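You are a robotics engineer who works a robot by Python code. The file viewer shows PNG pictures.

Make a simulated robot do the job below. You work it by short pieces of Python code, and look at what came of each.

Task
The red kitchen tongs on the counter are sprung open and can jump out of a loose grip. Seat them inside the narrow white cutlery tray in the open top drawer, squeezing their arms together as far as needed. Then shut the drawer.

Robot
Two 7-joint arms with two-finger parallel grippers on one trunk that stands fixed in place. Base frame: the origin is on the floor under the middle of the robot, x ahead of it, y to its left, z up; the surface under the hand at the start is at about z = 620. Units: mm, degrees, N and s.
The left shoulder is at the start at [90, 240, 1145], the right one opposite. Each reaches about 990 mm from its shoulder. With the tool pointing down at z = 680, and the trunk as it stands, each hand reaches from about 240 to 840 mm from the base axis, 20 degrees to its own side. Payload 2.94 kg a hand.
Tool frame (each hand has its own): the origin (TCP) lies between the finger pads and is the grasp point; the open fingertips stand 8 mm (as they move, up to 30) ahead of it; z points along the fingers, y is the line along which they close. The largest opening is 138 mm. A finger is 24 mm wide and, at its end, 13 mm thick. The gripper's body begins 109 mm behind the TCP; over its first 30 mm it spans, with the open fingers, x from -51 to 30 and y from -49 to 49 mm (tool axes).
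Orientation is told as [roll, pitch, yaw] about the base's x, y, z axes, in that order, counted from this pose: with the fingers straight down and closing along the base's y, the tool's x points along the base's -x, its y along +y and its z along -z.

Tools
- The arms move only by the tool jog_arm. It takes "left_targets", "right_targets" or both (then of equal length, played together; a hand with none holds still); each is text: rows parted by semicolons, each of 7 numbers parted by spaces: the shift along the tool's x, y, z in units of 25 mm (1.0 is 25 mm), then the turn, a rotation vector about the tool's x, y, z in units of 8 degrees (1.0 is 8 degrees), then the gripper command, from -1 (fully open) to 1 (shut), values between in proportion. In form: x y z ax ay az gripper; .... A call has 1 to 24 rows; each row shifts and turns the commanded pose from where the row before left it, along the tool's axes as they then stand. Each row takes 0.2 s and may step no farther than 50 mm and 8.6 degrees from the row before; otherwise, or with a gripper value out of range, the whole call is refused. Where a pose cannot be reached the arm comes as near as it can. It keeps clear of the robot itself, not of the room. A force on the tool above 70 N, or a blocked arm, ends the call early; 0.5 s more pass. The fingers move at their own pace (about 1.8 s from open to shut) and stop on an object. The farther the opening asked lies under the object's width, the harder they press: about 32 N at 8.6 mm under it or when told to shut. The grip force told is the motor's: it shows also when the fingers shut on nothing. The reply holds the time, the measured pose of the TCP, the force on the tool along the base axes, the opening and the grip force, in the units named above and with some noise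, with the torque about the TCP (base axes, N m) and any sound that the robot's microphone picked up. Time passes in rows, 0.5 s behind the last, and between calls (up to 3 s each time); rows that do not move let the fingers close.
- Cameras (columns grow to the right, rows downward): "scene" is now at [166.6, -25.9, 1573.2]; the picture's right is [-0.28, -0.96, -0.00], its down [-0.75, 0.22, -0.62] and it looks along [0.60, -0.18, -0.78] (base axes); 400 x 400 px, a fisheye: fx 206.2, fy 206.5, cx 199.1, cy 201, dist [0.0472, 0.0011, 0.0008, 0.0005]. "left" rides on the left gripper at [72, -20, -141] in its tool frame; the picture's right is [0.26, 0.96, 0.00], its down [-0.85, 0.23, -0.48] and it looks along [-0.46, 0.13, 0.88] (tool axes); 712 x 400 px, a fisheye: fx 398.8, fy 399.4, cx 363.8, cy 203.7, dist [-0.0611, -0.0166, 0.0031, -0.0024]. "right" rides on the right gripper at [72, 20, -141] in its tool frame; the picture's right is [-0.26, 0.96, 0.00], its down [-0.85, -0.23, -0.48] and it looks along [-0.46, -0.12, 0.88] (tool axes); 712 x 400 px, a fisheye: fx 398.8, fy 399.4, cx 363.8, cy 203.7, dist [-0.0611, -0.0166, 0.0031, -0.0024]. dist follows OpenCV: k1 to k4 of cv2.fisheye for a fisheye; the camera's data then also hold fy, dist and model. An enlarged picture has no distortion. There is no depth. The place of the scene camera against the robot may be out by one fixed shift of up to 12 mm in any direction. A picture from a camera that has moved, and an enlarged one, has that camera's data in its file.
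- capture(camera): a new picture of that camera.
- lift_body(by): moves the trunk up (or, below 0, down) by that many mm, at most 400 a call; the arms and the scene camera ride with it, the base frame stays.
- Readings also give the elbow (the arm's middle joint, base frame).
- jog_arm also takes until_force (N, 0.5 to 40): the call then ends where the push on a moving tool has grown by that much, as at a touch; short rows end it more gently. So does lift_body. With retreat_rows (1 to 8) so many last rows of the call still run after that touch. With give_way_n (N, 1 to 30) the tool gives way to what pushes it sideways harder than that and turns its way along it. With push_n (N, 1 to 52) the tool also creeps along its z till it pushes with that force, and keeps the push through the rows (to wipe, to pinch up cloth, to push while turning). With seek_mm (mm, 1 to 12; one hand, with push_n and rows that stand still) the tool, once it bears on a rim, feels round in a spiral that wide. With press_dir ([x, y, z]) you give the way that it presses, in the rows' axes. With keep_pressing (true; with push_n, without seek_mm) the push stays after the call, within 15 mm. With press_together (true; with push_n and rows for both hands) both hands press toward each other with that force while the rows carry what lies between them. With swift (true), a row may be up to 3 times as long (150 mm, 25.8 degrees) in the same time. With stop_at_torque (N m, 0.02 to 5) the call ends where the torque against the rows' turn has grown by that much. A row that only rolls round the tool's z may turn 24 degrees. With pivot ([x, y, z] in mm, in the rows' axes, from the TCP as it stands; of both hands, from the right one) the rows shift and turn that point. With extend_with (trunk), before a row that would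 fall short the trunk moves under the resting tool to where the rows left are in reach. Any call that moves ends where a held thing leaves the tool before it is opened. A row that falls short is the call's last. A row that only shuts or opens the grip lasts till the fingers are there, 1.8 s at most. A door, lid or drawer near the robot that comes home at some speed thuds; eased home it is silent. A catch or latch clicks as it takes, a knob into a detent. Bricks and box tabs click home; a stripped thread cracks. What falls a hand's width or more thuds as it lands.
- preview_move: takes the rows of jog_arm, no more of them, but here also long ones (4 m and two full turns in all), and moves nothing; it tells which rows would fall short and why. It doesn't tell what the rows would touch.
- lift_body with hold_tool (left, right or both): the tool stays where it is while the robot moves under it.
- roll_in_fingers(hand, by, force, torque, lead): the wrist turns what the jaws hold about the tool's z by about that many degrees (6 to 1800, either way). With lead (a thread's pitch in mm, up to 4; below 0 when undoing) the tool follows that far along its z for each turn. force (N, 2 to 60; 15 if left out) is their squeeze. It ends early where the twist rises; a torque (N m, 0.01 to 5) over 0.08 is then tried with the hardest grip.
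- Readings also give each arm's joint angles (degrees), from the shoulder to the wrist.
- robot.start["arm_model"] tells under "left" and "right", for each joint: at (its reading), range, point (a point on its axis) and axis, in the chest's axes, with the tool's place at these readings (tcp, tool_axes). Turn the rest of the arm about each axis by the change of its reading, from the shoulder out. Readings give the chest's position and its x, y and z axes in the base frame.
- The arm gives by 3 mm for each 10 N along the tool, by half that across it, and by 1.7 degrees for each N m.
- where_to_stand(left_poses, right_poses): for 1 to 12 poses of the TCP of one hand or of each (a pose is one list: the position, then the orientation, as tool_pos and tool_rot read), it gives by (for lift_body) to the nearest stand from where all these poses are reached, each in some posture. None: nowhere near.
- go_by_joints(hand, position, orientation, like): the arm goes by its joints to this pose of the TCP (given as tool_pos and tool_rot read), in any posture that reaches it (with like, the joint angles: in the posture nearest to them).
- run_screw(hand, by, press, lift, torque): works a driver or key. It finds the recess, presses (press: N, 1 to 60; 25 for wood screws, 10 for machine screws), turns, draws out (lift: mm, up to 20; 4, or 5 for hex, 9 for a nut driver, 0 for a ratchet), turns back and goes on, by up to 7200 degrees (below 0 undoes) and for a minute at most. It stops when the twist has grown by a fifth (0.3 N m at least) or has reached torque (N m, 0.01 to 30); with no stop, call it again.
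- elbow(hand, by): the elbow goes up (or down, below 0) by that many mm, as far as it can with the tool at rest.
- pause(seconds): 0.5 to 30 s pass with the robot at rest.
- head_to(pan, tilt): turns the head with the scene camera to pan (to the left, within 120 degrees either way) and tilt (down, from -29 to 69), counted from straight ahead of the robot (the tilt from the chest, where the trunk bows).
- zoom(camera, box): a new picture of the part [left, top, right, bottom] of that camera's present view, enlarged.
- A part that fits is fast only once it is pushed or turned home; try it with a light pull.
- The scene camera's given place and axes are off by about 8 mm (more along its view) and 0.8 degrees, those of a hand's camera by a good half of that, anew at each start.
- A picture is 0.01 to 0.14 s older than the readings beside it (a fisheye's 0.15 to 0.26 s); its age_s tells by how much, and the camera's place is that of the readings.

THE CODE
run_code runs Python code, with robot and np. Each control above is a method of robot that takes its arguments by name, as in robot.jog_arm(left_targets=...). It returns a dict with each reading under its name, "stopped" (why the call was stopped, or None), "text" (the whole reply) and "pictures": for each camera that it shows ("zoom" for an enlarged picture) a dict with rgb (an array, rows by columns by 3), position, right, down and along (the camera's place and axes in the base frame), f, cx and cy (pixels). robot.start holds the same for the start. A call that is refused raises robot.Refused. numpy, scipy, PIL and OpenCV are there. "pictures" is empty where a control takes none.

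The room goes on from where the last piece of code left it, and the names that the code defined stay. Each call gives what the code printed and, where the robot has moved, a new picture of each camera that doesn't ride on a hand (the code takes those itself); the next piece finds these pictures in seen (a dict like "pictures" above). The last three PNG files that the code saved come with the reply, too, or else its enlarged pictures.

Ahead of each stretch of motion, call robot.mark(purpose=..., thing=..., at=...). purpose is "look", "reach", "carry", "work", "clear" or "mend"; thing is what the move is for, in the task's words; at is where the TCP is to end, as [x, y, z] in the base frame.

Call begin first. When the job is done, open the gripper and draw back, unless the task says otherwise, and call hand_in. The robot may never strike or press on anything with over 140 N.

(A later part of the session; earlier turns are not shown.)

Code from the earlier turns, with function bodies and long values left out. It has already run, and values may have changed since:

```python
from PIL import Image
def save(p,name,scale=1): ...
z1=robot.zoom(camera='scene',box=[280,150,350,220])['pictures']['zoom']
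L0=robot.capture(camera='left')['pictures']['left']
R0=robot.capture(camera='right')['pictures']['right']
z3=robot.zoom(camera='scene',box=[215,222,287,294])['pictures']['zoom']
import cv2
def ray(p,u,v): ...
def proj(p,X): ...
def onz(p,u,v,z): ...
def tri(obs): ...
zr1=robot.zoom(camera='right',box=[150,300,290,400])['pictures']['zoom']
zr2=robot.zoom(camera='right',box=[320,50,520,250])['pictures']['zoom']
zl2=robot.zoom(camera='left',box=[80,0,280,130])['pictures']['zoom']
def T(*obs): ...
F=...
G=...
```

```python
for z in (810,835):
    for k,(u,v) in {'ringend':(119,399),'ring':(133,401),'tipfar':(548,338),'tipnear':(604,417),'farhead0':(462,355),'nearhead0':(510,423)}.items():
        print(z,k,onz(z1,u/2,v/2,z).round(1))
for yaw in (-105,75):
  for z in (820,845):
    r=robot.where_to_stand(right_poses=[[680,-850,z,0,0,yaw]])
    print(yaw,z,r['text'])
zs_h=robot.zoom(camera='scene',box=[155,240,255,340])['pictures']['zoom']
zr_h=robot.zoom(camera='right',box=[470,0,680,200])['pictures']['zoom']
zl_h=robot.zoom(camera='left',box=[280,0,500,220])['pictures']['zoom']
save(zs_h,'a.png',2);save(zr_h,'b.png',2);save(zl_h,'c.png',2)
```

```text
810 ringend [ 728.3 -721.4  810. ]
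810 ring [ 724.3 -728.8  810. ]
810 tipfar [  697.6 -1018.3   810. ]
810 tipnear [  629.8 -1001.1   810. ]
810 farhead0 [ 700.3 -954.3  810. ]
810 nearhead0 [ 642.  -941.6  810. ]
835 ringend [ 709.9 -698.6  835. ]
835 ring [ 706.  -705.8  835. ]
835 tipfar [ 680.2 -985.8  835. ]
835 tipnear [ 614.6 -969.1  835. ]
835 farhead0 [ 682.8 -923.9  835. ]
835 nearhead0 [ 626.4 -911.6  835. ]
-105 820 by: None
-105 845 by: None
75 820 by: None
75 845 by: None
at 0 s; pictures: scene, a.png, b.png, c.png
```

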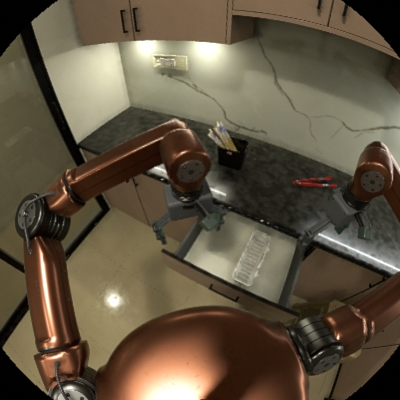

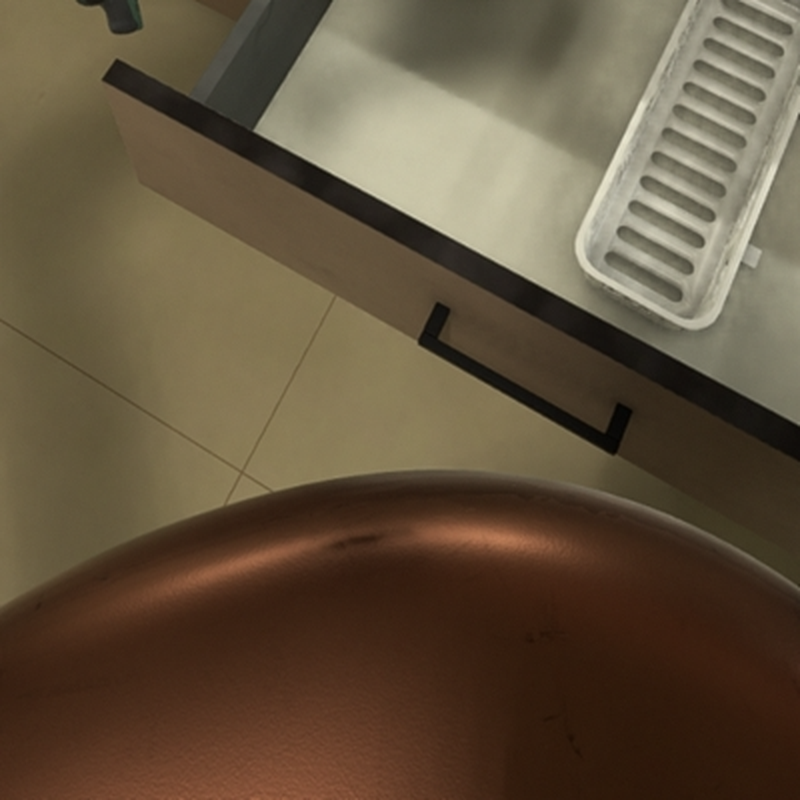

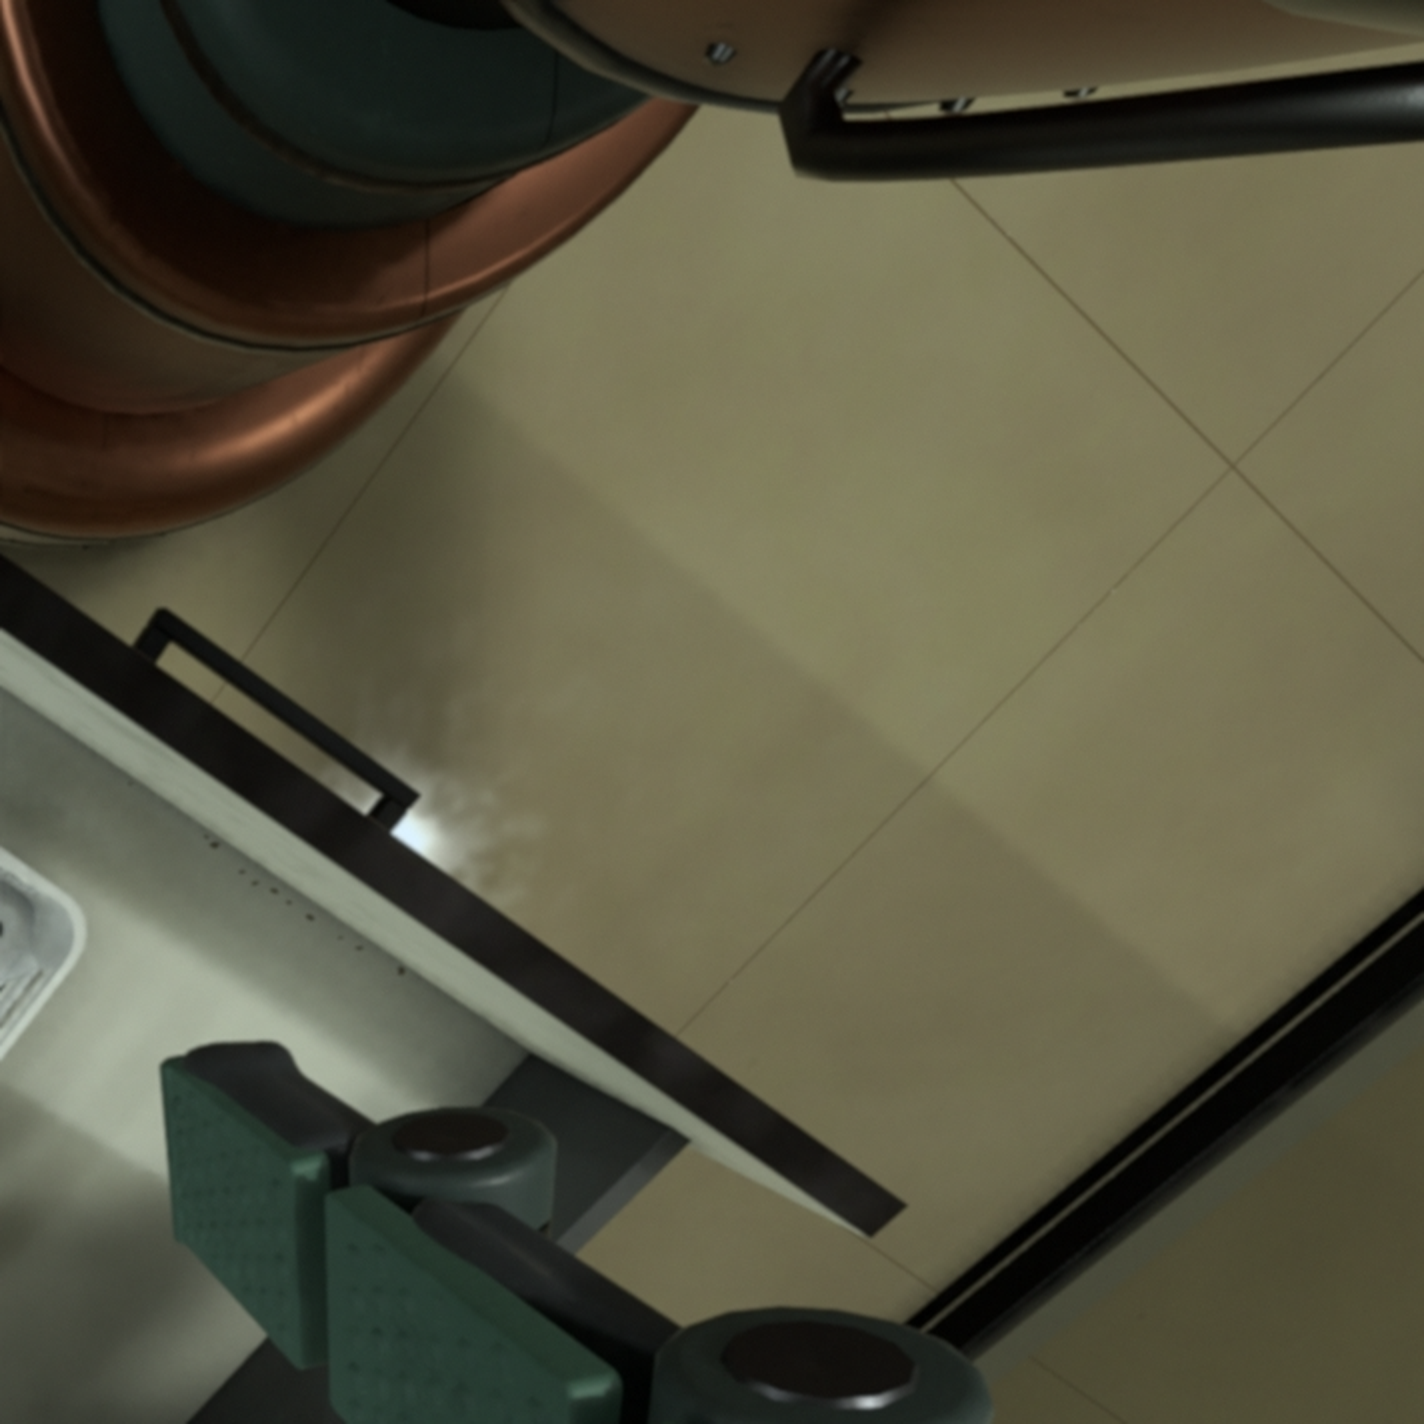

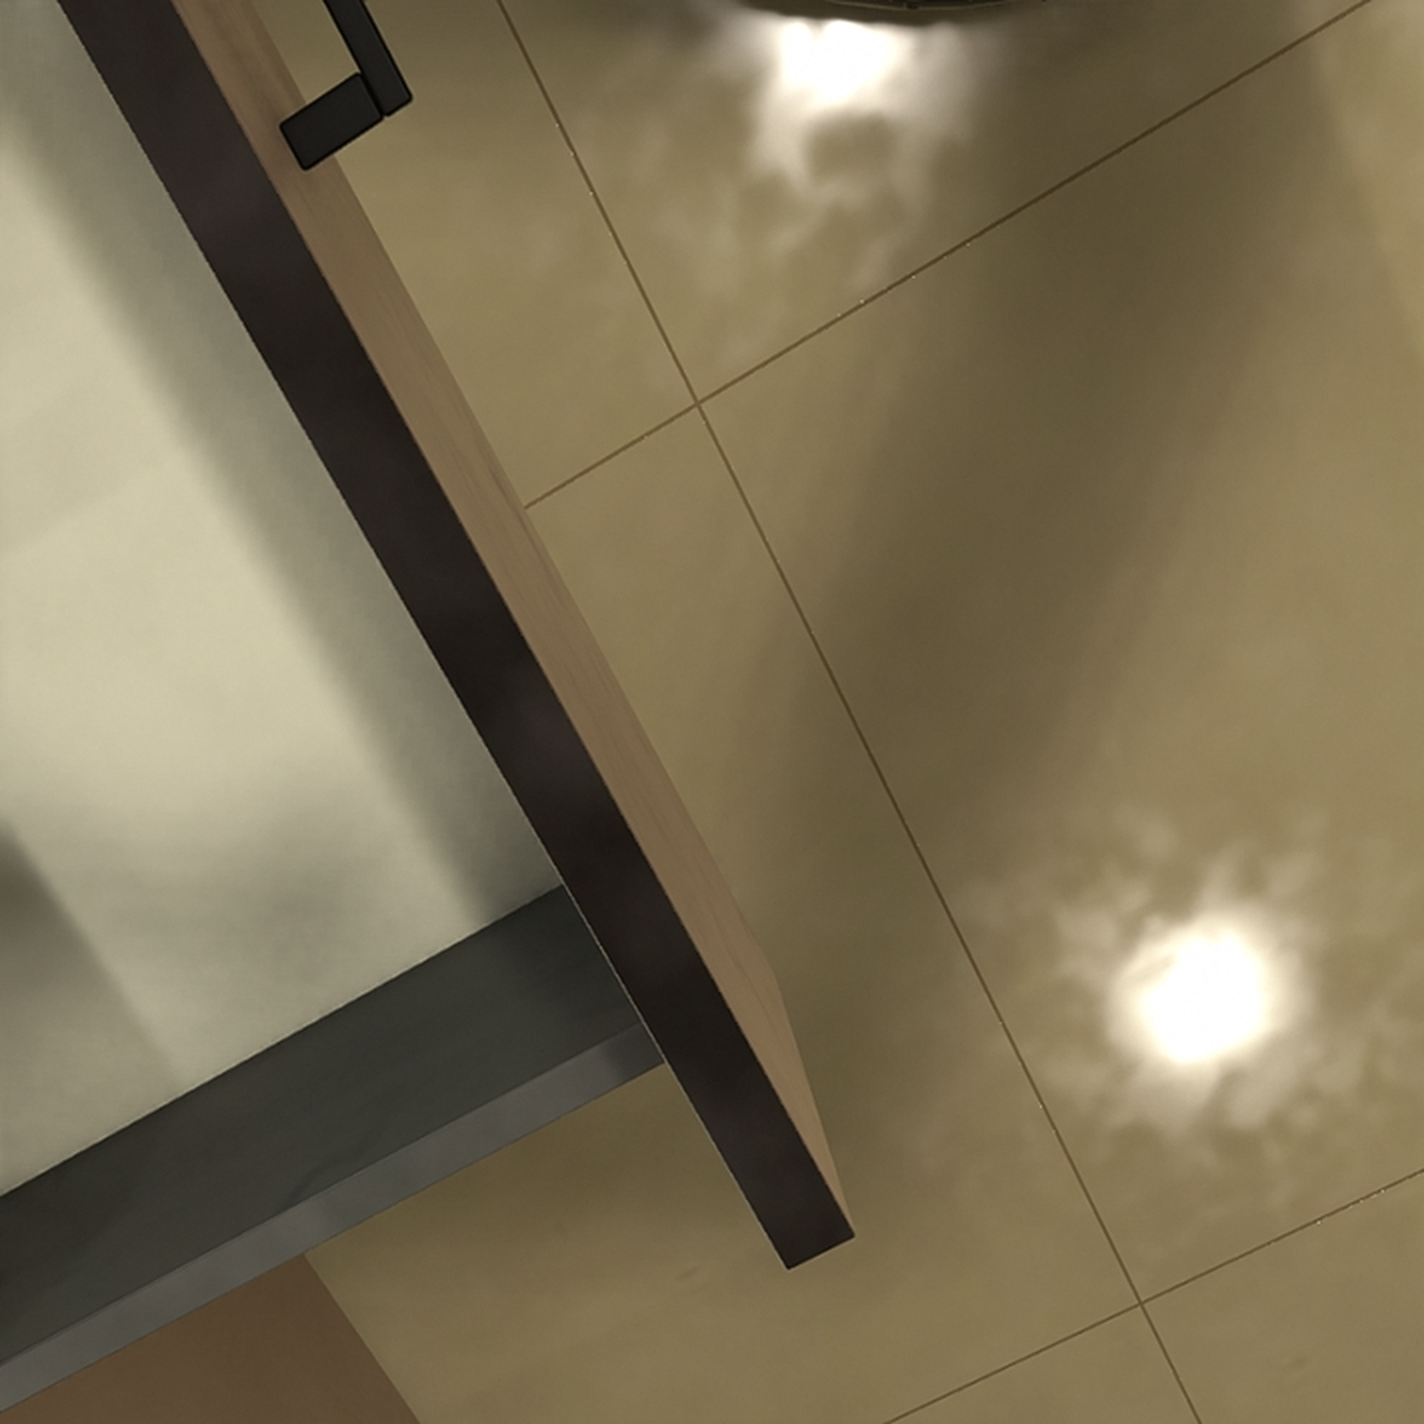

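```python
A=onz(zl_h,349,201.3,0);B=onz(zl_h,570.3,651.8,0);C=onz(zr_h,616.3,232.8,0)
S0=robot.start['pictures']['scene']
print(A,B,C,onz(zs_h,121.3,236.3,0))
for n,X in dict(A=A,B=B,C=C,D=B+(C-A)).items(): print(n,proj(S0,X),proj(L0,X),proj(R0,X))
def zoom_at(cam,p,X,h):
    u,v=proj(p,X); W=p['rgb'].shape[1];H=p['rgb'].shape[0]
    l=min(max(0,u-h),W-2*h);t=min(max(0,v-h),H-2*h)
    return robot.zoom(camera=cam,box=[int(l),int(t),int(l+2*h),int(t+2*h)])['pictures']['zoom']
zs_B=zoom_at('scene',S0,B,50)
zs_g=robot.zoom(camera='scene',box=[145,185,230,270])['pictures']['zoom']
zs_g2=robot.zoom(camera='scene',box=[290,185,380,275])['pictures']['zoom']
save(zs_B,'a.png',2);save(zs_g,'b.png',2);save(zs_g2,'c.png',2)
```

```text
[444.56104898  15.81585172   0.        ] [877.55426721 445.23736213   0.        ] [465.49010221 883.23612088   0.        ] [459.48470696  10.00517574   0.        ]
A [182.96913749 307.72810809] [392.24332921  45.85632204] [506.17912986  50.79935119]
B [119.83553998 267.91241026] [471.5133827  199.10079032] [614.65850032 145.87441236]
C [ 74.90609207 325.37098413] [605.44388279 133.83826345] [677.19927439  40.52567081]
D [ 34.37339279 281.36179592] [624.7372265  246.82150312] [724.01220254 122.96504753]
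at 0 s; pictures: a.png, b.png, c.png
```

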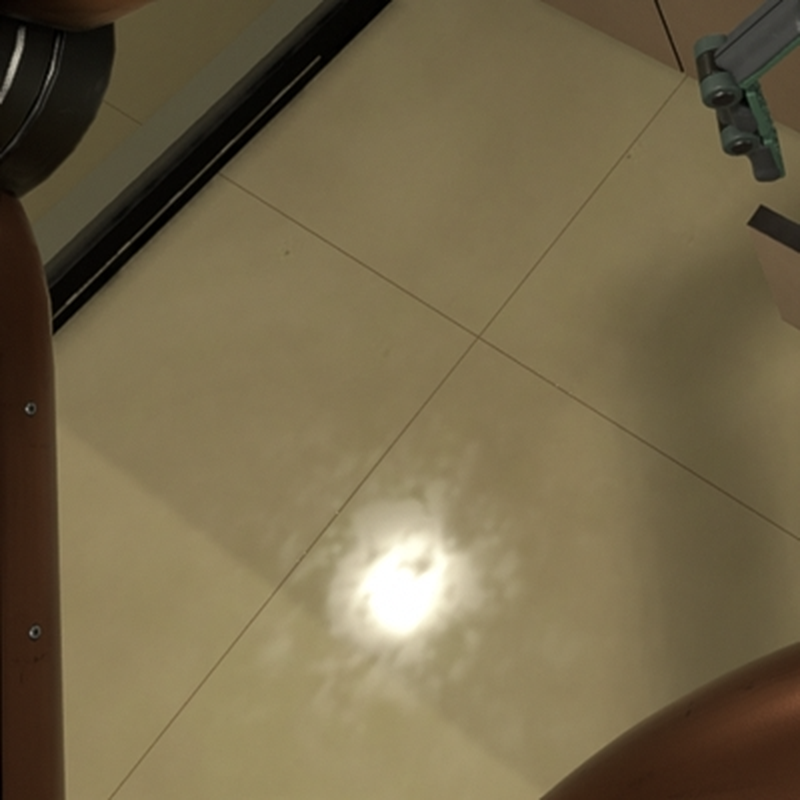

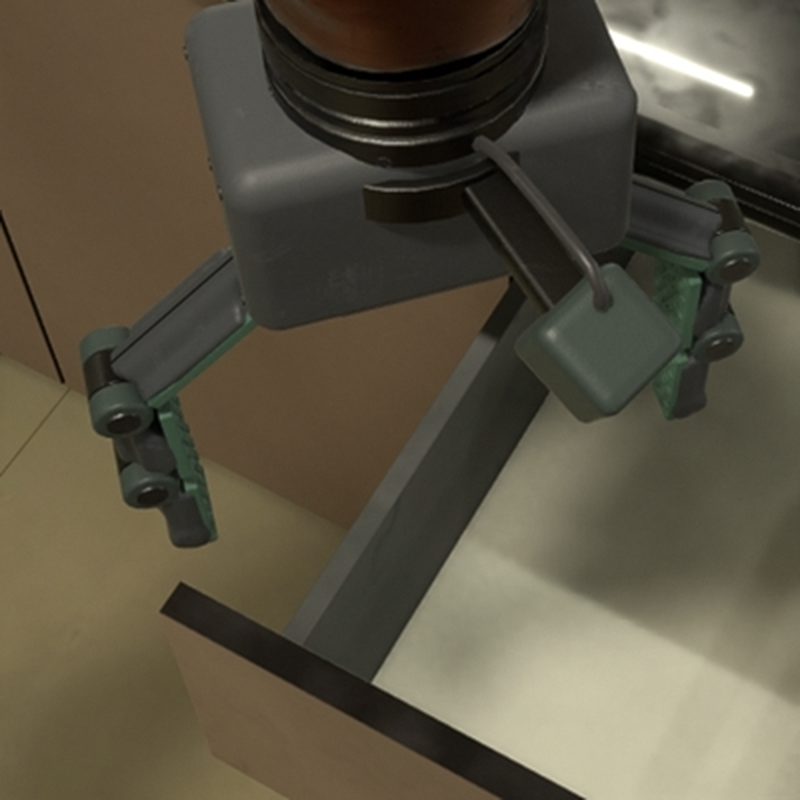

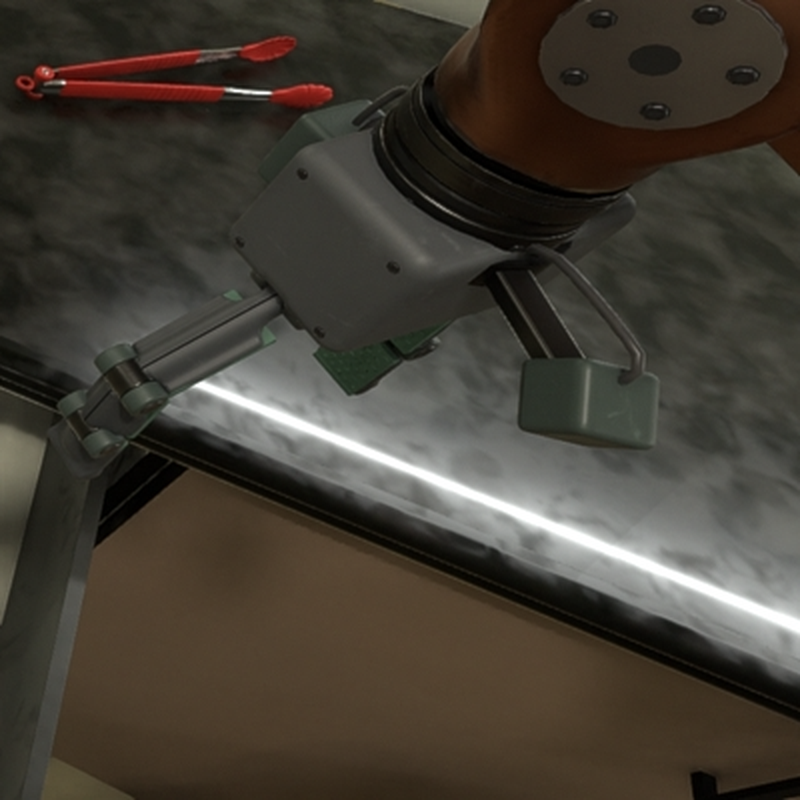

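```python
from scipy.spatial.transform import Rotation as Rot
from scipy.optimize import least_squares
R00=np.diag([-1.,1,-1])
def rpy2R(r): return Rot.from_euler('xyz',r,degrees=True).as_matrix()@R00
def R2rpy(R): return Rot.from_matrix(R@R00.T).as_euler('xyz',degrees=True)
zl_C=zoom_at('left',L0,C,50)
ims=[zl_C]
caps={}
for cam,p,pts in (('left',L0,[(243,295),(98,415),(1172,521),(1272,664)]),('right',R0,[(290,530),(200,662),(1161,323),(1292,443)])):
    for i,(u,v) in enumerate(pts):
        u/=2;v/=2
        z=robot.zoom(camera=cam,box=[int(u-30),int(v-30),int(u+30),int(v+30)])['pictures']['zoom']
        caps[cam,i]=z; ims.append(z)
def sheet(ims,name,n=3,s=356):
    W=Image.new('RGB',(n*s,((len(ims)+n-1)//n)*s))
    for i,z in enumerate(ims):
        a=np.asarray(z['rgb']).astype(float); a=(255*(a/255)**0.7).astype(np.uint8)
        W.paste(Image.fromarray(a).resize((s,s),Image.LANCZOS),((i%n)*s,(i//n)*s))
    W.save(name)
sheet(ims,'a.png')
```

```text
at 0 s; pictures: a.png
```

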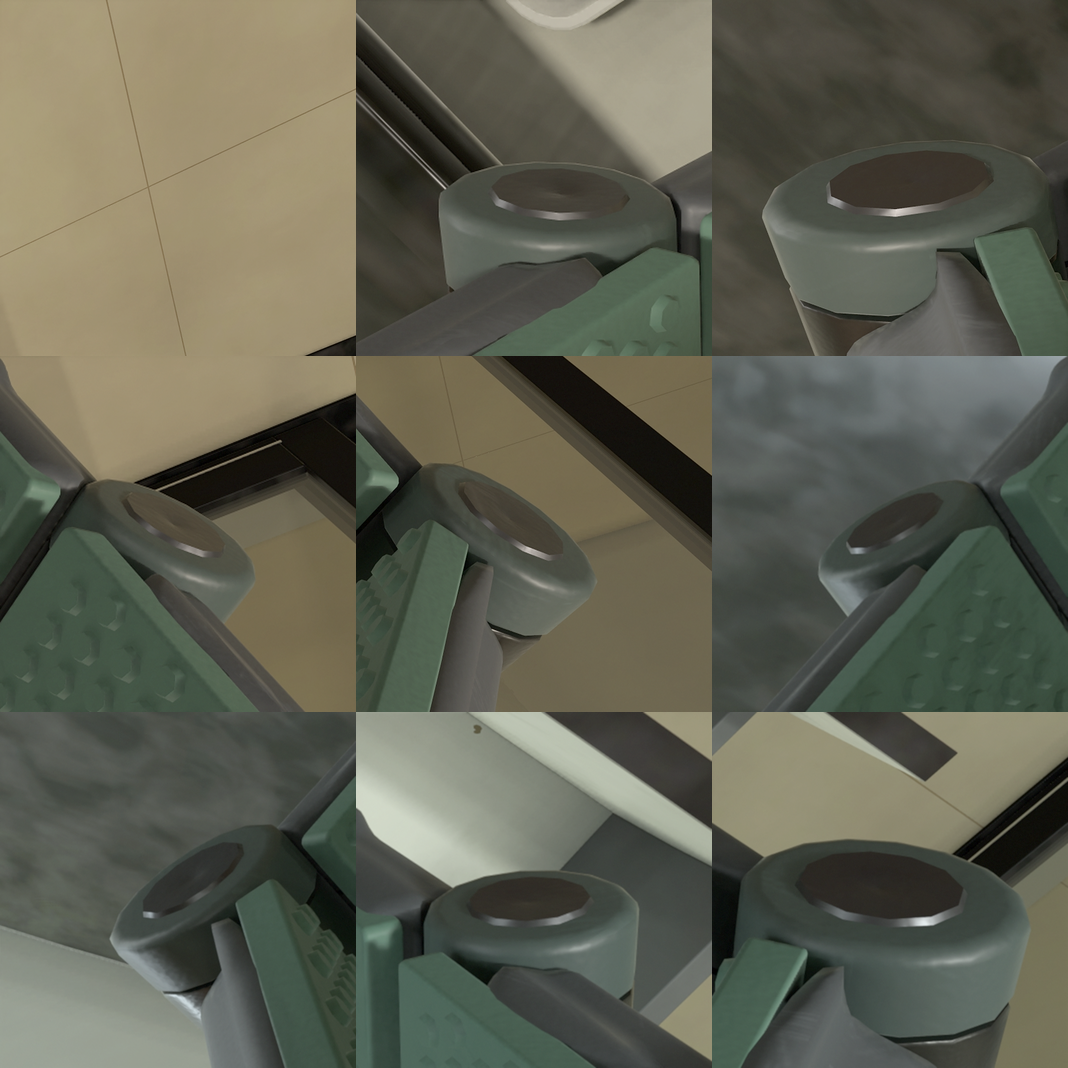

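```python
OBS=[]
def add(name,cam,p,u,v,s=2,sig=1.0): OBS.append((name,cam,p,(u+.5)/s-.5,(v+.5)/s-.5,sig))
for k,(s,r,l) in F.items():
    add(k,'scene',z3,*s);add(k,'right',zr2,*r);add(k,'left',zl2,*l)
for k,(s,r) in G.items():
    add(k,'scene',z1,*s);add(k,'right',zr1,*r,sig=1.5)
for k,(s,r,l) in {'dfLo':((102,79),(907,1205),(854,1236)),'dfLi':((118,59),(871,1238),(788,1269)),'hL':((419,341),(420,796),(411,98)),'hR':((614,450),(162,607),None),'flA':((243,473),None,(698,403))}.items():
    if s:add(k,'scene',zs_h,*s)
    if r:add(k,'right',zr_h,*r)
    if l:add(k,'left',zl_h,*l)
add('flB','left',zl_h,1141,1304);add('flB','scene',zs_B,479,337)
add('flC','right',zr_h,1233,466);add('flC','left',zl_C,148,186,.5,2)
for (cam,i),(u,v) in {('left',0):(204,190),('left',1):(198,180),('left',2):(176,166),('left',3):(156,160),('right',0):(181,165),('right',1):(191,166),('right',2):(173,188),('right',3):(168,172)}.items():
    add(('cap',cam,i),cam,caps[cam,i],u,v,.5,6)
add(('cap','left',2),'scene',zs_g,148,493,sig=1.5);add(('cap','left',3),'scene',zs_g,123,420,sig=1.5);add(('cap','left',0),'scene',zs_g,721,347,sig=1.5);add(('cap','left',1),'scene',zs_g,738,267,sig=1.5)
add(('cap','right',2),'scene',zs_g2,105,449,sig=2);add(('cap','right',3),'scene',zs_g2,147,404,sig=2)
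TP={h:(np.array(robot.start[h+'_tool_pos']),rpy2R([0,0,0])) for h in ('left','right')}
def corr(p,c):
    M=np.array([p['right'],p['down'],p['along']]).T
    M2=M@Rot.from_rotvec(np.radians(c[3:])).as_matrix()
    q={k:v for k,v in p.items()}
    q['position']=np.array(p['position'])+M@c[:3];q['right'],q['down'],q['along']=M2.T
    return q
def BA(extra=None,verbose=True):
    names=sorted({o[0] for o in OBS if isinstance(o[0],str)})
    X0=np.array([tri([(o[2],o[3],o[4]) for o in OBS if o[0]==n])[0] for n in names])
    x0=np.r_[np.zeros(18),[14,84,-25,14,84,-60],X0.ravel()]
    def un(x): return dict(scene=x[:6],left=x[6:12],right=x[12:18]),x[18:24].reshape(2,3),dict(zip(names,x[24:].reshape(-1,3)))
    def res(x):
        C_,cp,P=un(x);r=[]
        for n,cam,p,u,v,sig in OBS:
            if isinstance(n,str):X=P[n]
            else:
                t,R=TP[n[1]];X=t+R@(cp[n[2]%2]*[1,1 if n[2]>=2 else -1,1])
            r+=list((proj(corr(p,C_[cam]),X)-[u,v])/sig)
        r+=list(C_['scene']/[8,8,10,.6,.6,.6])+list(C_['left']/[3,3,4,.35,.35,.35])+list(C_['right']/[3,3,4,.35,.35,.35])
        r+=[P[k][2]/1 for k in ('flA','flB','flC')]
        for g in (['slotNR','slotNL','slotFR','slotFL'],['tabN_f','tabN_n','tabF_f','tabF_n'],['rimR','rimL'],['dfLo','dfLi'],['hL','hR']):
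            r+=[(P[k][2]-P[g[0]][2])/.7 for k in g[1:]]
        if extra: r+=extra(P)
        return np.array(r)
    s=least_squares(res,x0,loss='soft_l1',f_scale=1.5)
    C_,cp,P=un(s.x)
    sd=np.sqrt(np.diag(np.linalg.inv(s.jac.T@s.jac)));SC,_,SP=un(sd)
    if verbose:
        print('rms',np.sqrt(np.mean(s.fun**2)))
        for k in C_:print(k,C_[k].round(2),SC[k].round(2))
        print(cp.round(1))
        for k in P:print(k,P[k].round(1),SP[k].round(1))
        for i,o in enumerate(OBS):
            if np.hypot(*s.fun[2*i:2*i+2])>2.5:print('big',o[0],o[1],s.fun[2*i:2*i+2].round(1))
    return C_,P
CC,PP=BA()
```

```text
rms 0.5398179964664261
scene [  4.51   6.71 -19.39   0.08  -0.4    0.23] [1.47 2.79 4.11 0.23 0.12 0.09]
left [ 0.78  1.63  7.15 -0.15  0.3  -0.01] [0.82 2.18 3.8  0.21 0.14 0.07]
right [ 4.94 -1.25 -3.14  0.4  -0.18 -0.26] [0.8  2.18 3.79 0.2  0.11 0.07]
[[ 13.9  83.8 -34.1]
 [ 14.1  84.7 -74.6]]
dfLi [561.7  22.4 778.8] [3.4 0.9 3.7]
dfLo [549.9  34.2 778.7] [3.3 0.9 3.7]
farRedEndTop [ 684.9 -887.8  837.3] [6.  5.9 6. ]
flA [449.9  23.5   0. ] [5.6 2.3 1. ]
flB [881.  453.8   0. ] [6.4 3.4 1. ]
flC [450.  881.7   0. ] [5.8 4.8 1. ]
hL [ 356.3 -120.9  707.7] [3.4 0.8 3.6]
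hR [ 263.6 -214.1  707.5] [3.4 1.  3.7]
nearRedEndTop [ 634.9 -873.2  840. ] [5.9 6.2 6.3]
nearRedStartTop [ 684.4 -739.1  840.3] [5.1 3.5 5.3]
rimL [ 473.2 -331.8  668.9] [3.6 1.  3.6]
rimR [ 405.  -402.   668.7] [3.5 1.  3.6]
ring [ 702.  -711.7  829.3] [5.1 3.2 5.2]
rivet [ 699.9 -726.8  842.1] [5.1 3.3 5.2]
slotFL [ 545.6 -445.5  630.1] [3.8 1.2 3.7]
slotFR [ 510.6 -479.   630.5] [3.7 1.2 3.7]
slotNL [ 387.2 -277.3  630. ] [3.6 1.  3.6]
slotNR [ 352.7 -309.4  630.4] [3.6 0.9 3.6]
tabF_f [ 459.4 -480.4  655.6] [3.6 1.1 3.6]
tabF_n [ 450.2 -470.4  655.5] [3.6 1.1 3.6]
tabN_f [ 356.5 -370.6  655.4] [3.6 0.9 3.6]
tabN_n [ 347.4 -360.9  655.1] [3.5 0.9 3.6]
at 0 s; pictures: none, as the robot has not moved
```

```python
import time
riv=np.array([699.9,-726.8,829.]);ang=-104.6
def frame(ang,pitch=0,roll=0,flip=False):
    # tool -x along 'ang' (camera on hinge side) unless flip; pitch>0: fingers point toward tips; roll>0: fingers point toward ang+90
    a=np.array([np.cos(np.radians(ang)),np.sin(np.radians(ang)),0]);n=np.array([-a[1],a[0],0])
    R=rpy2R([0,0,ang+(180 if flip else 0)])
    R=Rot.from_rotvec(-n*np.radians(pitch)).as_matrix()@R
    R=Rot.from_rotvec(a*np.radians(roll)).as_matrix()@R
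    return R
a=np.array([np.cos(np.radians(ang)),np.sin(np.radians(ang)),0])
print(frame(ang,20,0)[:,2],frame(ang,0,20)[:,2])
t0=time.time()
for s in (90,125):
  for flip in (False,True):
    for roll in (0,10):
        out=[]
        for pitch in (0,15,30,45):
            r=robot.where_to_stand(right_poses=[list(riv+a*s)+list(R2rpy(frame(ang,pitch,roll,flip)))])
            out.append(r.get('by'))
        print(s,flip,roll,out,round(time.time()-t0))
```

```text
[-0.0862128  -0.33097603 -0.93969262] [ 0.33097603 -0.0862128  -0.93969262]
90 False 0 [None, None, None, None] 0
90 False 10 [None, None, None, -200.0] 1
90 True 0 [None, None, None, None] 1
90 True 10 [None, None, None, -200.0] 2
125 False 0 [None, None, None, None] 2
125 False 10 [None, None, None, -200.0] 3
125 True 0 [None, None, None, None] 3
125 True 10 [None, None, None, -200.0] 4
at 0 s; pictures: scene
```

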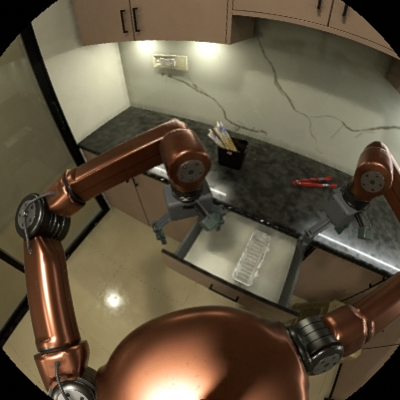

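```python
for s in (0,50,90,125,160):
    for roll in (0,5,10,20,30,45):
        out=[]
        for pitch in (0,15,30,40,50,60,70):
            r=robot.where_to_stand(right_poses=[list(riv+a*s)+list(R2rpy(frame(ang,pitch,roll,False)))])
            out.append(r.get('by'))
        print(s,roll,out)
def rowto(p0,R0_,p1,R1,g):
    d=R0_.T@(np.array(p1)-p0)/25; w=Rot.from_matrix(R0_.T@R1).as_rotvec(degrees=True)/8
    return ' '.join('%.4f'%x for x in [*d,*w,g])
p0,Rr0=TP['right']
print(robot.preview_move(right_targets=rowto(p0,Rr0,riv+a*125,frame(ang,0,0),-1))['text'])
print(robot.preview_move(right_targets=rowto(p0,Rr0,riv+a*125,frame(ang,40,10),-1))['text'])
```

```text
0 0 [None, None, None, -200.0, -200.0, -200.0, -200.0]
0 5 [None, None, -200.0, -200.0, -200.0, -200.0, -200.0]
0 10 [None, -200.0, -200.0, -200.0, -200.0, -200.0, -200.0]
0 20 [-200.0, -200.0, -200.0, -200.0, -200.0, -200.0, -200.0]
0 30 [-200.0, -200.0, -200.0, -200.0, -200.0, -200.0, -200.0]
0 45 [-200.0, -100.0, -100.0, -100.0, -200.0, -200.0, -200.0]
50 0 [None, None, None, None, -200.0, -200.0, -200.0]
50 5 [None, None, None, -200.0, -200.0, -200.0, -200.0]
50 10 [None, None, -200.0, -200.0, -200.0, -200.0, -200.0]
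50 20 [None, -200.0, -200.0, -200.0, -200.0, -200.0, -200.0]
50 30 [-200.0, -200.0, -200.0, -200.0, -200.0, -200.0, -200.0]
50 45 [-200.0, -200.0, -200.0, -200.0, -200.0, -200.0, -200.0]
90 0 [None, None, None, None, None, -200.0, -200.0]
90 5 [None, None, None, None, -200.0, -200.0, -200.0]
90 10 [None, None, None, -200.0, -200.0, -200.0, -200.0]
90 20 [None, -200.0, -200.0, -200.0, -200.0, -200.0, -200.0]
90 30 [-200.0, -200.0, -200.0, -200.0, -200.0, -200.0, -200.0]
90 45 [-200.0, -200.0, -200.0, -200.0, -200.0, -200.0, -200.0]
125 0 [None, None, None, None, None, None, None]
125 5 [None, None, None, None, None, -200.0, -200.0]
125 10 [None, None, None, None, -200.0, -200.0, -200.0]
125 20 [None, None, -200.0, -200.0, -200.0, -200.0, -200.0]
125 30 [None, -200.0, -200.0, -200.0, -200.0, -200.0, -200.0]
125 45 [-200.0, -200.0, -200.0, -200.0, -200.0, -200.0, -200.0]
160 0 [None, None, None, None, None, None, None]
160 5 [None, None, None, None, None, None, None]
160 10 [None, None, None, None, None, -200.0, -200.0]
160 20 [None, None, None, -200.0, -200.0, -200.0, -200.0]
160 30 [None, -200.0, -200.0, -200.0, -200.0, -200.0, -200.0]
160 45 [-200.0, -200.0, -200.0, -200.0, -200.0, -200.0, -200.0]
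right hand would fall short: row 1 (row 1: joint 1, 2 at its end (1 is at the shoulder); short by 183.0 mm and 30.0 degrees; no clear posture reaches the last pose from here; with extend_with the robot looks for a place from which the rows are in reach)
right hand would fall short: row 1 (row 1: joint 1, 2 at its end (1 is at the shoulder); short by 114.0 mm and 20.0 degrees; the last pose is in reach with the trunk moved by -50.0 mm; with extend_with the robot looks for a place from which the rows are in reach)
at 0 s; pictures: scene
```

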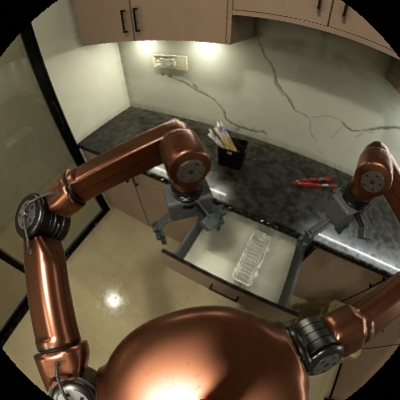

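```python
AM=robot.start['arm_model']
def fk(h,q,full=False):
    m=AM[h];R=np.eye(3);t=np.zeros(3);pts=[]
    for i in range(7):
        ax=np.array(m['axis'][i]);ax/=np.linalg.norm(ax);pt=np.array(m['point'][i])
        pts.append(R@pt+t)
        Ri=Rot.from_rotvec(ax*np.radians(q[i]-m['at'][i])).as_matrix()
        t=t+R@(pt-Ri@pt);R=R@Ri
    P=R@np.array(m['tcp'])+t;Rt=R@np.array(m['tool_axes']).T
    return (P,Rt,np.array(pts)) if full else (P,Rt)
ch0=(np.array(robot.start['chest position']),np.array(robot.start['chest axes']).T)
P,Rt,pts=fk('right',AM['right']['at'],True);print(ch0[0]+ch0[1]@P,(ch0[1]@Rt).round(3))
print(fk('right',[0]*7,True))
print(fk('right',[90,45,0,2,0,0,0],True))
for s,pitch,roll in [(125,0,0),(125,10,0),(125,20,0),(125,30,0),(125,40,0),(125,50,0),(90,0,0),(90,15,0),(90,30,0),(50,0,0),(0,0,0),(125,20,5),(125,20,10),(125,0,10),(125,0,20),(125,30,30)]:
    print(s,pitch,roll,robot.preview_move(right_targets=rowto(p0,Rr0,riv+a*s,frame(ang,pitch,roll),-1))['text'][35:230])
```

```text
[ 288.23028 -420.25766 1104.9932 ] [[-1.    -0.001 -0.   ]
 [-0.001  1.     0.   ]
 [ 0.     0.    -1.   ]]
(array([  19.86949262, -314.18373738, -976.88291217]), array([[-9.99975209e-01, -7.36534390e-06,  1.48480698e-04],
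       [ 8.27622126e-06,  1.00000071e+00, -3.14581876e-04],
       [-1.48603418e-04, -2.59829832e-04, -9.99974444e-01]]), array([[ 1.97000000e+01, -1.74500000e+02,  2.00000000e-01],
       [ 1.97277860e+01, -2.48479992e+02,  1.95114901e-01],
       [ 1.96592351e+01, -2.48492022e+02, -1.12093153e+02],
       [ 5.13965007e+01, -2.48573430e+02, -3.74240363e+02],
       [ 1.97888502e+01, -2.48562981e+02, -4.84860868e+02],
       [ 1.97834230e+01, -3.14105451e+02, -7.19881282e+02],
       [ 1.98093203e+01, -3.14140364e+02, -7.74928154e+02]]))
(array([ 875.95358652, -726.77687417,  193.48216127]), array([[ 0.03097903,  0.46652307,  0.88391869],
       [-0.31132167,  0.84489516, -0.43502831],
       [-0.94977342, -0.26174392,  0.17142674]]), array([[ 1.97000000e+01, -1.74500000e+02,  2.00000000e-01],
       [ 4.15886748e+01, -2.41992700e+02,  2.11442441e+01],
       [ 1.40916709e+02, -2.92038340e+02,  3.65726479e+01],
       [ 3.72782975e+02, -3.99481129e+02,  1.03074540e+02],
       [ 4.71561536e+02, -4.57410857e+02,  9.19893048e+01],
       [ 6.48779519e+02, -6.14988111e+02,  1.49379250e+02],
       [ 6.97428969e+02, -6.38945022e+02,  1.58837438e+02]]))
125 0 0 (row 1: joint 1, 2 at its end (1 is at the shoulder); short by 183.0 mm and 30.0 degrees; no clear posture reaches the last pose from here; with extend_with the robot looks for a place from which
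125 10 0 (row 1: joint 1, 2 at its end (1 is at the shoulder); short by 164.0 mm and 27.0 degrees; no clear posture reaches the last pose from here; with extend_with the robot looks for a place from which
125 20 0 (row 1: joint 1, 2 at its end (1 is at the shoulder); short by 148.0 mm and 24.0 degrees; no clear posture reaches the last pose from here; with extend_with the robot looks for a place from which
125 30 0 (row 1: joint 1, 2 at its end (1 is at the shoulder); short by 139.0 mm and 24.0 degrees; the last pose is in reach with the trunk moved by -150.0 mm; with extend_with the robot looks for a place
125 40 0 (row 1: joint 1, 2 at its end (1 is at the shoulder); short by 136.0 mm and 23.0 degrees; the last pose is in reach with the trunk moved by -100.0 mm; with extend_with the robot looks for a place
125 50 0 (row 1: joint 1, 2 at its end (1 is at the shoulder); short by 138.0 mm and 24.0 degrees; the last pose is in reach with the trunk moved by -100.0 mm; with extend_with the robot looks for a place
90 0 0 (row 1: joint 1, 2 at its end (1 is at the shoulder); short by 168.0 mm and 28.0 degrees; no clear posture reaches the last pose from here; with extend_with the robot looks for a place from which
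90 15 0 (row 1: joint 1, 2 at its end (1 is at the shoulder); short by 144.0 mm and 24.0 degrees; the last pose is in reach with the trunk moved by -250.0 mm; with extend_with the robot looks for a place
90 30 0 (row 1: joint 1, 2 at its end (1 is at the shoulder); short by 131.0 mm and 23.0 degrees; the last pose is in reach with the trunk moved by -100.0 mm; with extend_with the robot looks for a place
50 0 0 (row 1: joint 1, 2 at its end (1 is at the shoulder); short by 154.0 mm and 27.0 degrees; no clear posture reaches the last pose from here; it does with the tool turned by [-26.0, -15.0, 0.0] deg
0 0 0 (row 1: joint 1, 2 at its end (1 is at the shoulder); short by 140.0 mm and 25.0 degrees; the last pose is in reach with the trunk moved by -200.0 mm; with extend_with the robot looks for a place
125 20 5 (row 1: joint 1, 2 at its end (1 is at the shoulder); short by 134.0 mm and 22.0 degrees; the last pose is in reach with the trunk moved by -200.0 mm; with extend_with the robot looks for a place
125 20 10 (row 1: joint 1, 2 at its end (1 is at the shoulder); short by 120.0 mm and 21.0 degrees; the last pose is in reach with the trunk moved by -100.0 mm; with extend_with the robot looks for a place
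125 0 10 (row 1: joint 1, 2 at its end (1 is at the shoulder); short by 156.0 mm and 26.0 degrees; no clear posture reaches the last pose from here; with extend_with the robot looks for a place from which
125 0 20 (row 1: joint 1 at its end (1 is at the shoulder); short by 131.0 mm and 22.0 degrees; the last pose is in reach with the trunk moved by -150.0 mm; with extend_with the robot looks for a place fr
125 30 30 (row 1: joint 1, 2 at its end (1 is at the shoulder); short by 69.0 mm and 12.0 degrees; another posture of the arm reaches the last pose; with extend_with the robot looks for a place from which
at 0 s; pictures: scene
```

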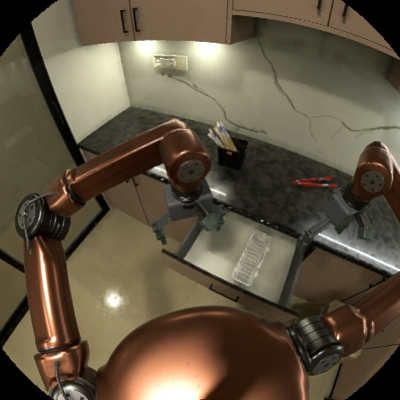

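```python
import re
def need(P,R):
    t=robot.preview_move(right_targets=rowto(p0,Rr0,P,R,-1))['text']
    if 'fall short' not in t or 'another posture' in t: return 0
    m=re.search(r'trunk moved by (-?[\d.]+)',t)
    return float(m.group(1)) if m else None
Rh=rpy2R([0,-90,0]);print(Rh[:,2])
for z in (1125,1000,900,800):
    print(z,[(x,need([x,-250,z],Rh)) for x in range(1000,1400,20)])
Rd=rpy2R([0,0,0])
print([(z,need([300,-450,z],Rd)) for z in range(260,-140,-20)])
```

```text
[ 1.00000000e+00  0.00000000e+00 -2.22044605e-16]
1125 [(1000, 0), (1020, 0), (1040, 0), (1060, 0), (1080, -50.0), (1100, -100.0), (1120, -150.0), (1140, -200.0), (1160, None), (1180, None), (1200, None), (1220, None), (1240, None), (1260, None), (1280, None), (1300, None), (1320, None), (1340, None), (1360, None), (1380, None)]
1000 [(1000, 0), (1020, 0), (1040, 0), (1060, 0), (1080, -150.0), (1100, -200.0), (1120, -250.0), (1140, -200.0), (1160, -250.0), (1180, None), (1200, None), (1220, None), (1240, None), (1260, None), (1280, None), (1300, None), (1320, None), (1340, None), (1360, None), (1380, None)]
900 [(1000, 0), (1020, 0), (1040, 0), (1060, -150.0), (1080, -150.0), (1100, -200.0), (1120, -250.0), (1140, -200.0), (1160, -250.0), (1180, None), (1200, None), (1220, None), (1240, None), (1260, None), (1280, None), (1300, None), (1320, None), (1340, None), (1360, None), (1380, None)]
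800 [(1000, 0), (1020, -100.0), (1040, -150.0), (1060, -150.0), (1080, -200.0), (1100, -200.0), (1120, -250.0), (1140, -200.0), (1160, -250.0), (1180, None), (1200, None), (1220, None), (1240, None), (1260, None), (1280, None), (1300, None), (1320, None), (1340, None), (1360, None), (1380, None)]
[(260, 0), (240, 0), (220, 0), (200, 0), (180, -100.0), (160, -100.0), (140, -100.0), (120, -150.0), (100, -150.0), (80, -150.0), (60, -200.0), (40, -200.0), (20, -200.0), (0, -250.0), (-20, -250.0), (-40, -250.0), (-60, -250.0), (-80, -250.0), (-100, None), (-120, None)]
at 0 s; pictures: scene
```

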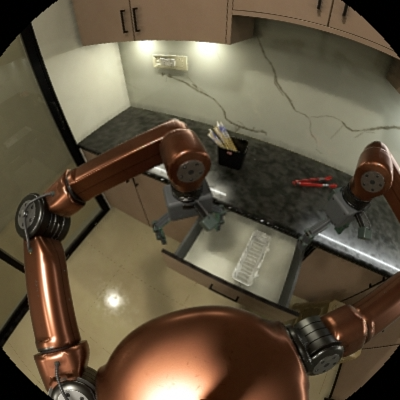

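```python
from PIL import ImageDraw
def projN(p,X):
    d=X-p['position'];c=np.stack([d@p['right'],d@p['down'],d@p['along']],-1)
    if p.get('model')=='fisheye':
        r=np.hypot(c[...,0],c[...,1]);t=np.arctan2(r,c[...,2]);k=p['dist']
        td=t*(1+k[0]*t**2+k[1]*t**4+k[2]*t**6+k[3]*t**8)
        return p['cx']+p['f']*td*c[...,0]/r,p['cy']+p['fy']*td*c[...,1]/r
    return p['cx']+p['f']*c[...,0]/c[...,2],p['cy']+p.get('fy',p['f'])*c[...,1]/c[...,2]
def rect(p,o,ang,ur,vr,s=4,grid=20,gam=0.8):
    a=np.array([np.cos(np.radians(ang)),np.sin(np.radians(ang)),0]);n=np.array([-a[1],a[0],0])
    U,V=np.meshgrid(np.arange(ur[0],ur[1],1/s),np.arange(vr[1],vr[0],-1/s))
    X=np.array(o,float)+U[...,None]*a+V[...,None]*n
    mx,my=projN(p,X)
    im=cv2.remap(np.asarray(p['rgb']).astype(np.uint8),mx.astype(np.float32),my.astype(np.float32),cv2.INTER_CUBIC)
    im=Image.fromarray((255*(im/255)**gam).astype(np.uint8));d=ImageDraw.Draw(im,'RGBA')
    for u in range(int(np.ceil(ur[0]/grid))*grid,int(ur[1]),grid):
        x=(u-ur[0])*s;d.line([x,0,x,im.height],fill=(0,255,255,140 if u==0 else 50));d.text((x+2,2),str(u),fill=(255,255,0))
    for v in range(int(np.ceil(vr[0]/grid))*grid,int(vr[1]),grid):
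        y=(vr[1]-v)*s;d.line([0,y,im.width,y],fill=(0,255,255,140 if v==0 else 50));d.text((2,y+2),str(v),fill=(255,255,0))
    return im
def vstack(ims,name):
    W=Image.new('RGB',(max(i.width for i in ims),sum(i.height for i in ims)));y=0
    for i in ims:W.paste(i,(0,y));y+=i.height
    W.save(name)
tc=np.mean([PP[k] for k in ('slotNR','slotNL','slotFR','slotFL')],0);dv=PP['slotFL']+PP['slotFR']-PP['slotNL']-PP['slotNR'];tang=np.degrees(np.arctan2(dv[1],dv[0]));print(tc,tang)
vstack([rect(corr(p,CC[c]),[tc[0],tc[1],668.8],tang,(-175,175),(-65,65)) for c,p in (('right',zr2),('left',zl2))],'a.png')
vstack([rect(corr(p,CC[c]),[tc[0],tc[1],630.3],tang,(-175,175),(-65,65)) for c,p in (('right',zr2),('left',zl2))],'b.png')
z1b=robot.zoom(camera='scene',box=[288,156,342,210])['pictures']['zoom']
vstack([rect(corr(p,CC[c]),riv,ang,(-50,300),(-65,65)) for c,p in (('right',zr1),('scene',z1b))],'c.png')
```

```text
[ 449.0101873  -377.80291198  630.21956326] -46.8752913968255
at 0 s; pictures: a.png, b.png, c.png
```

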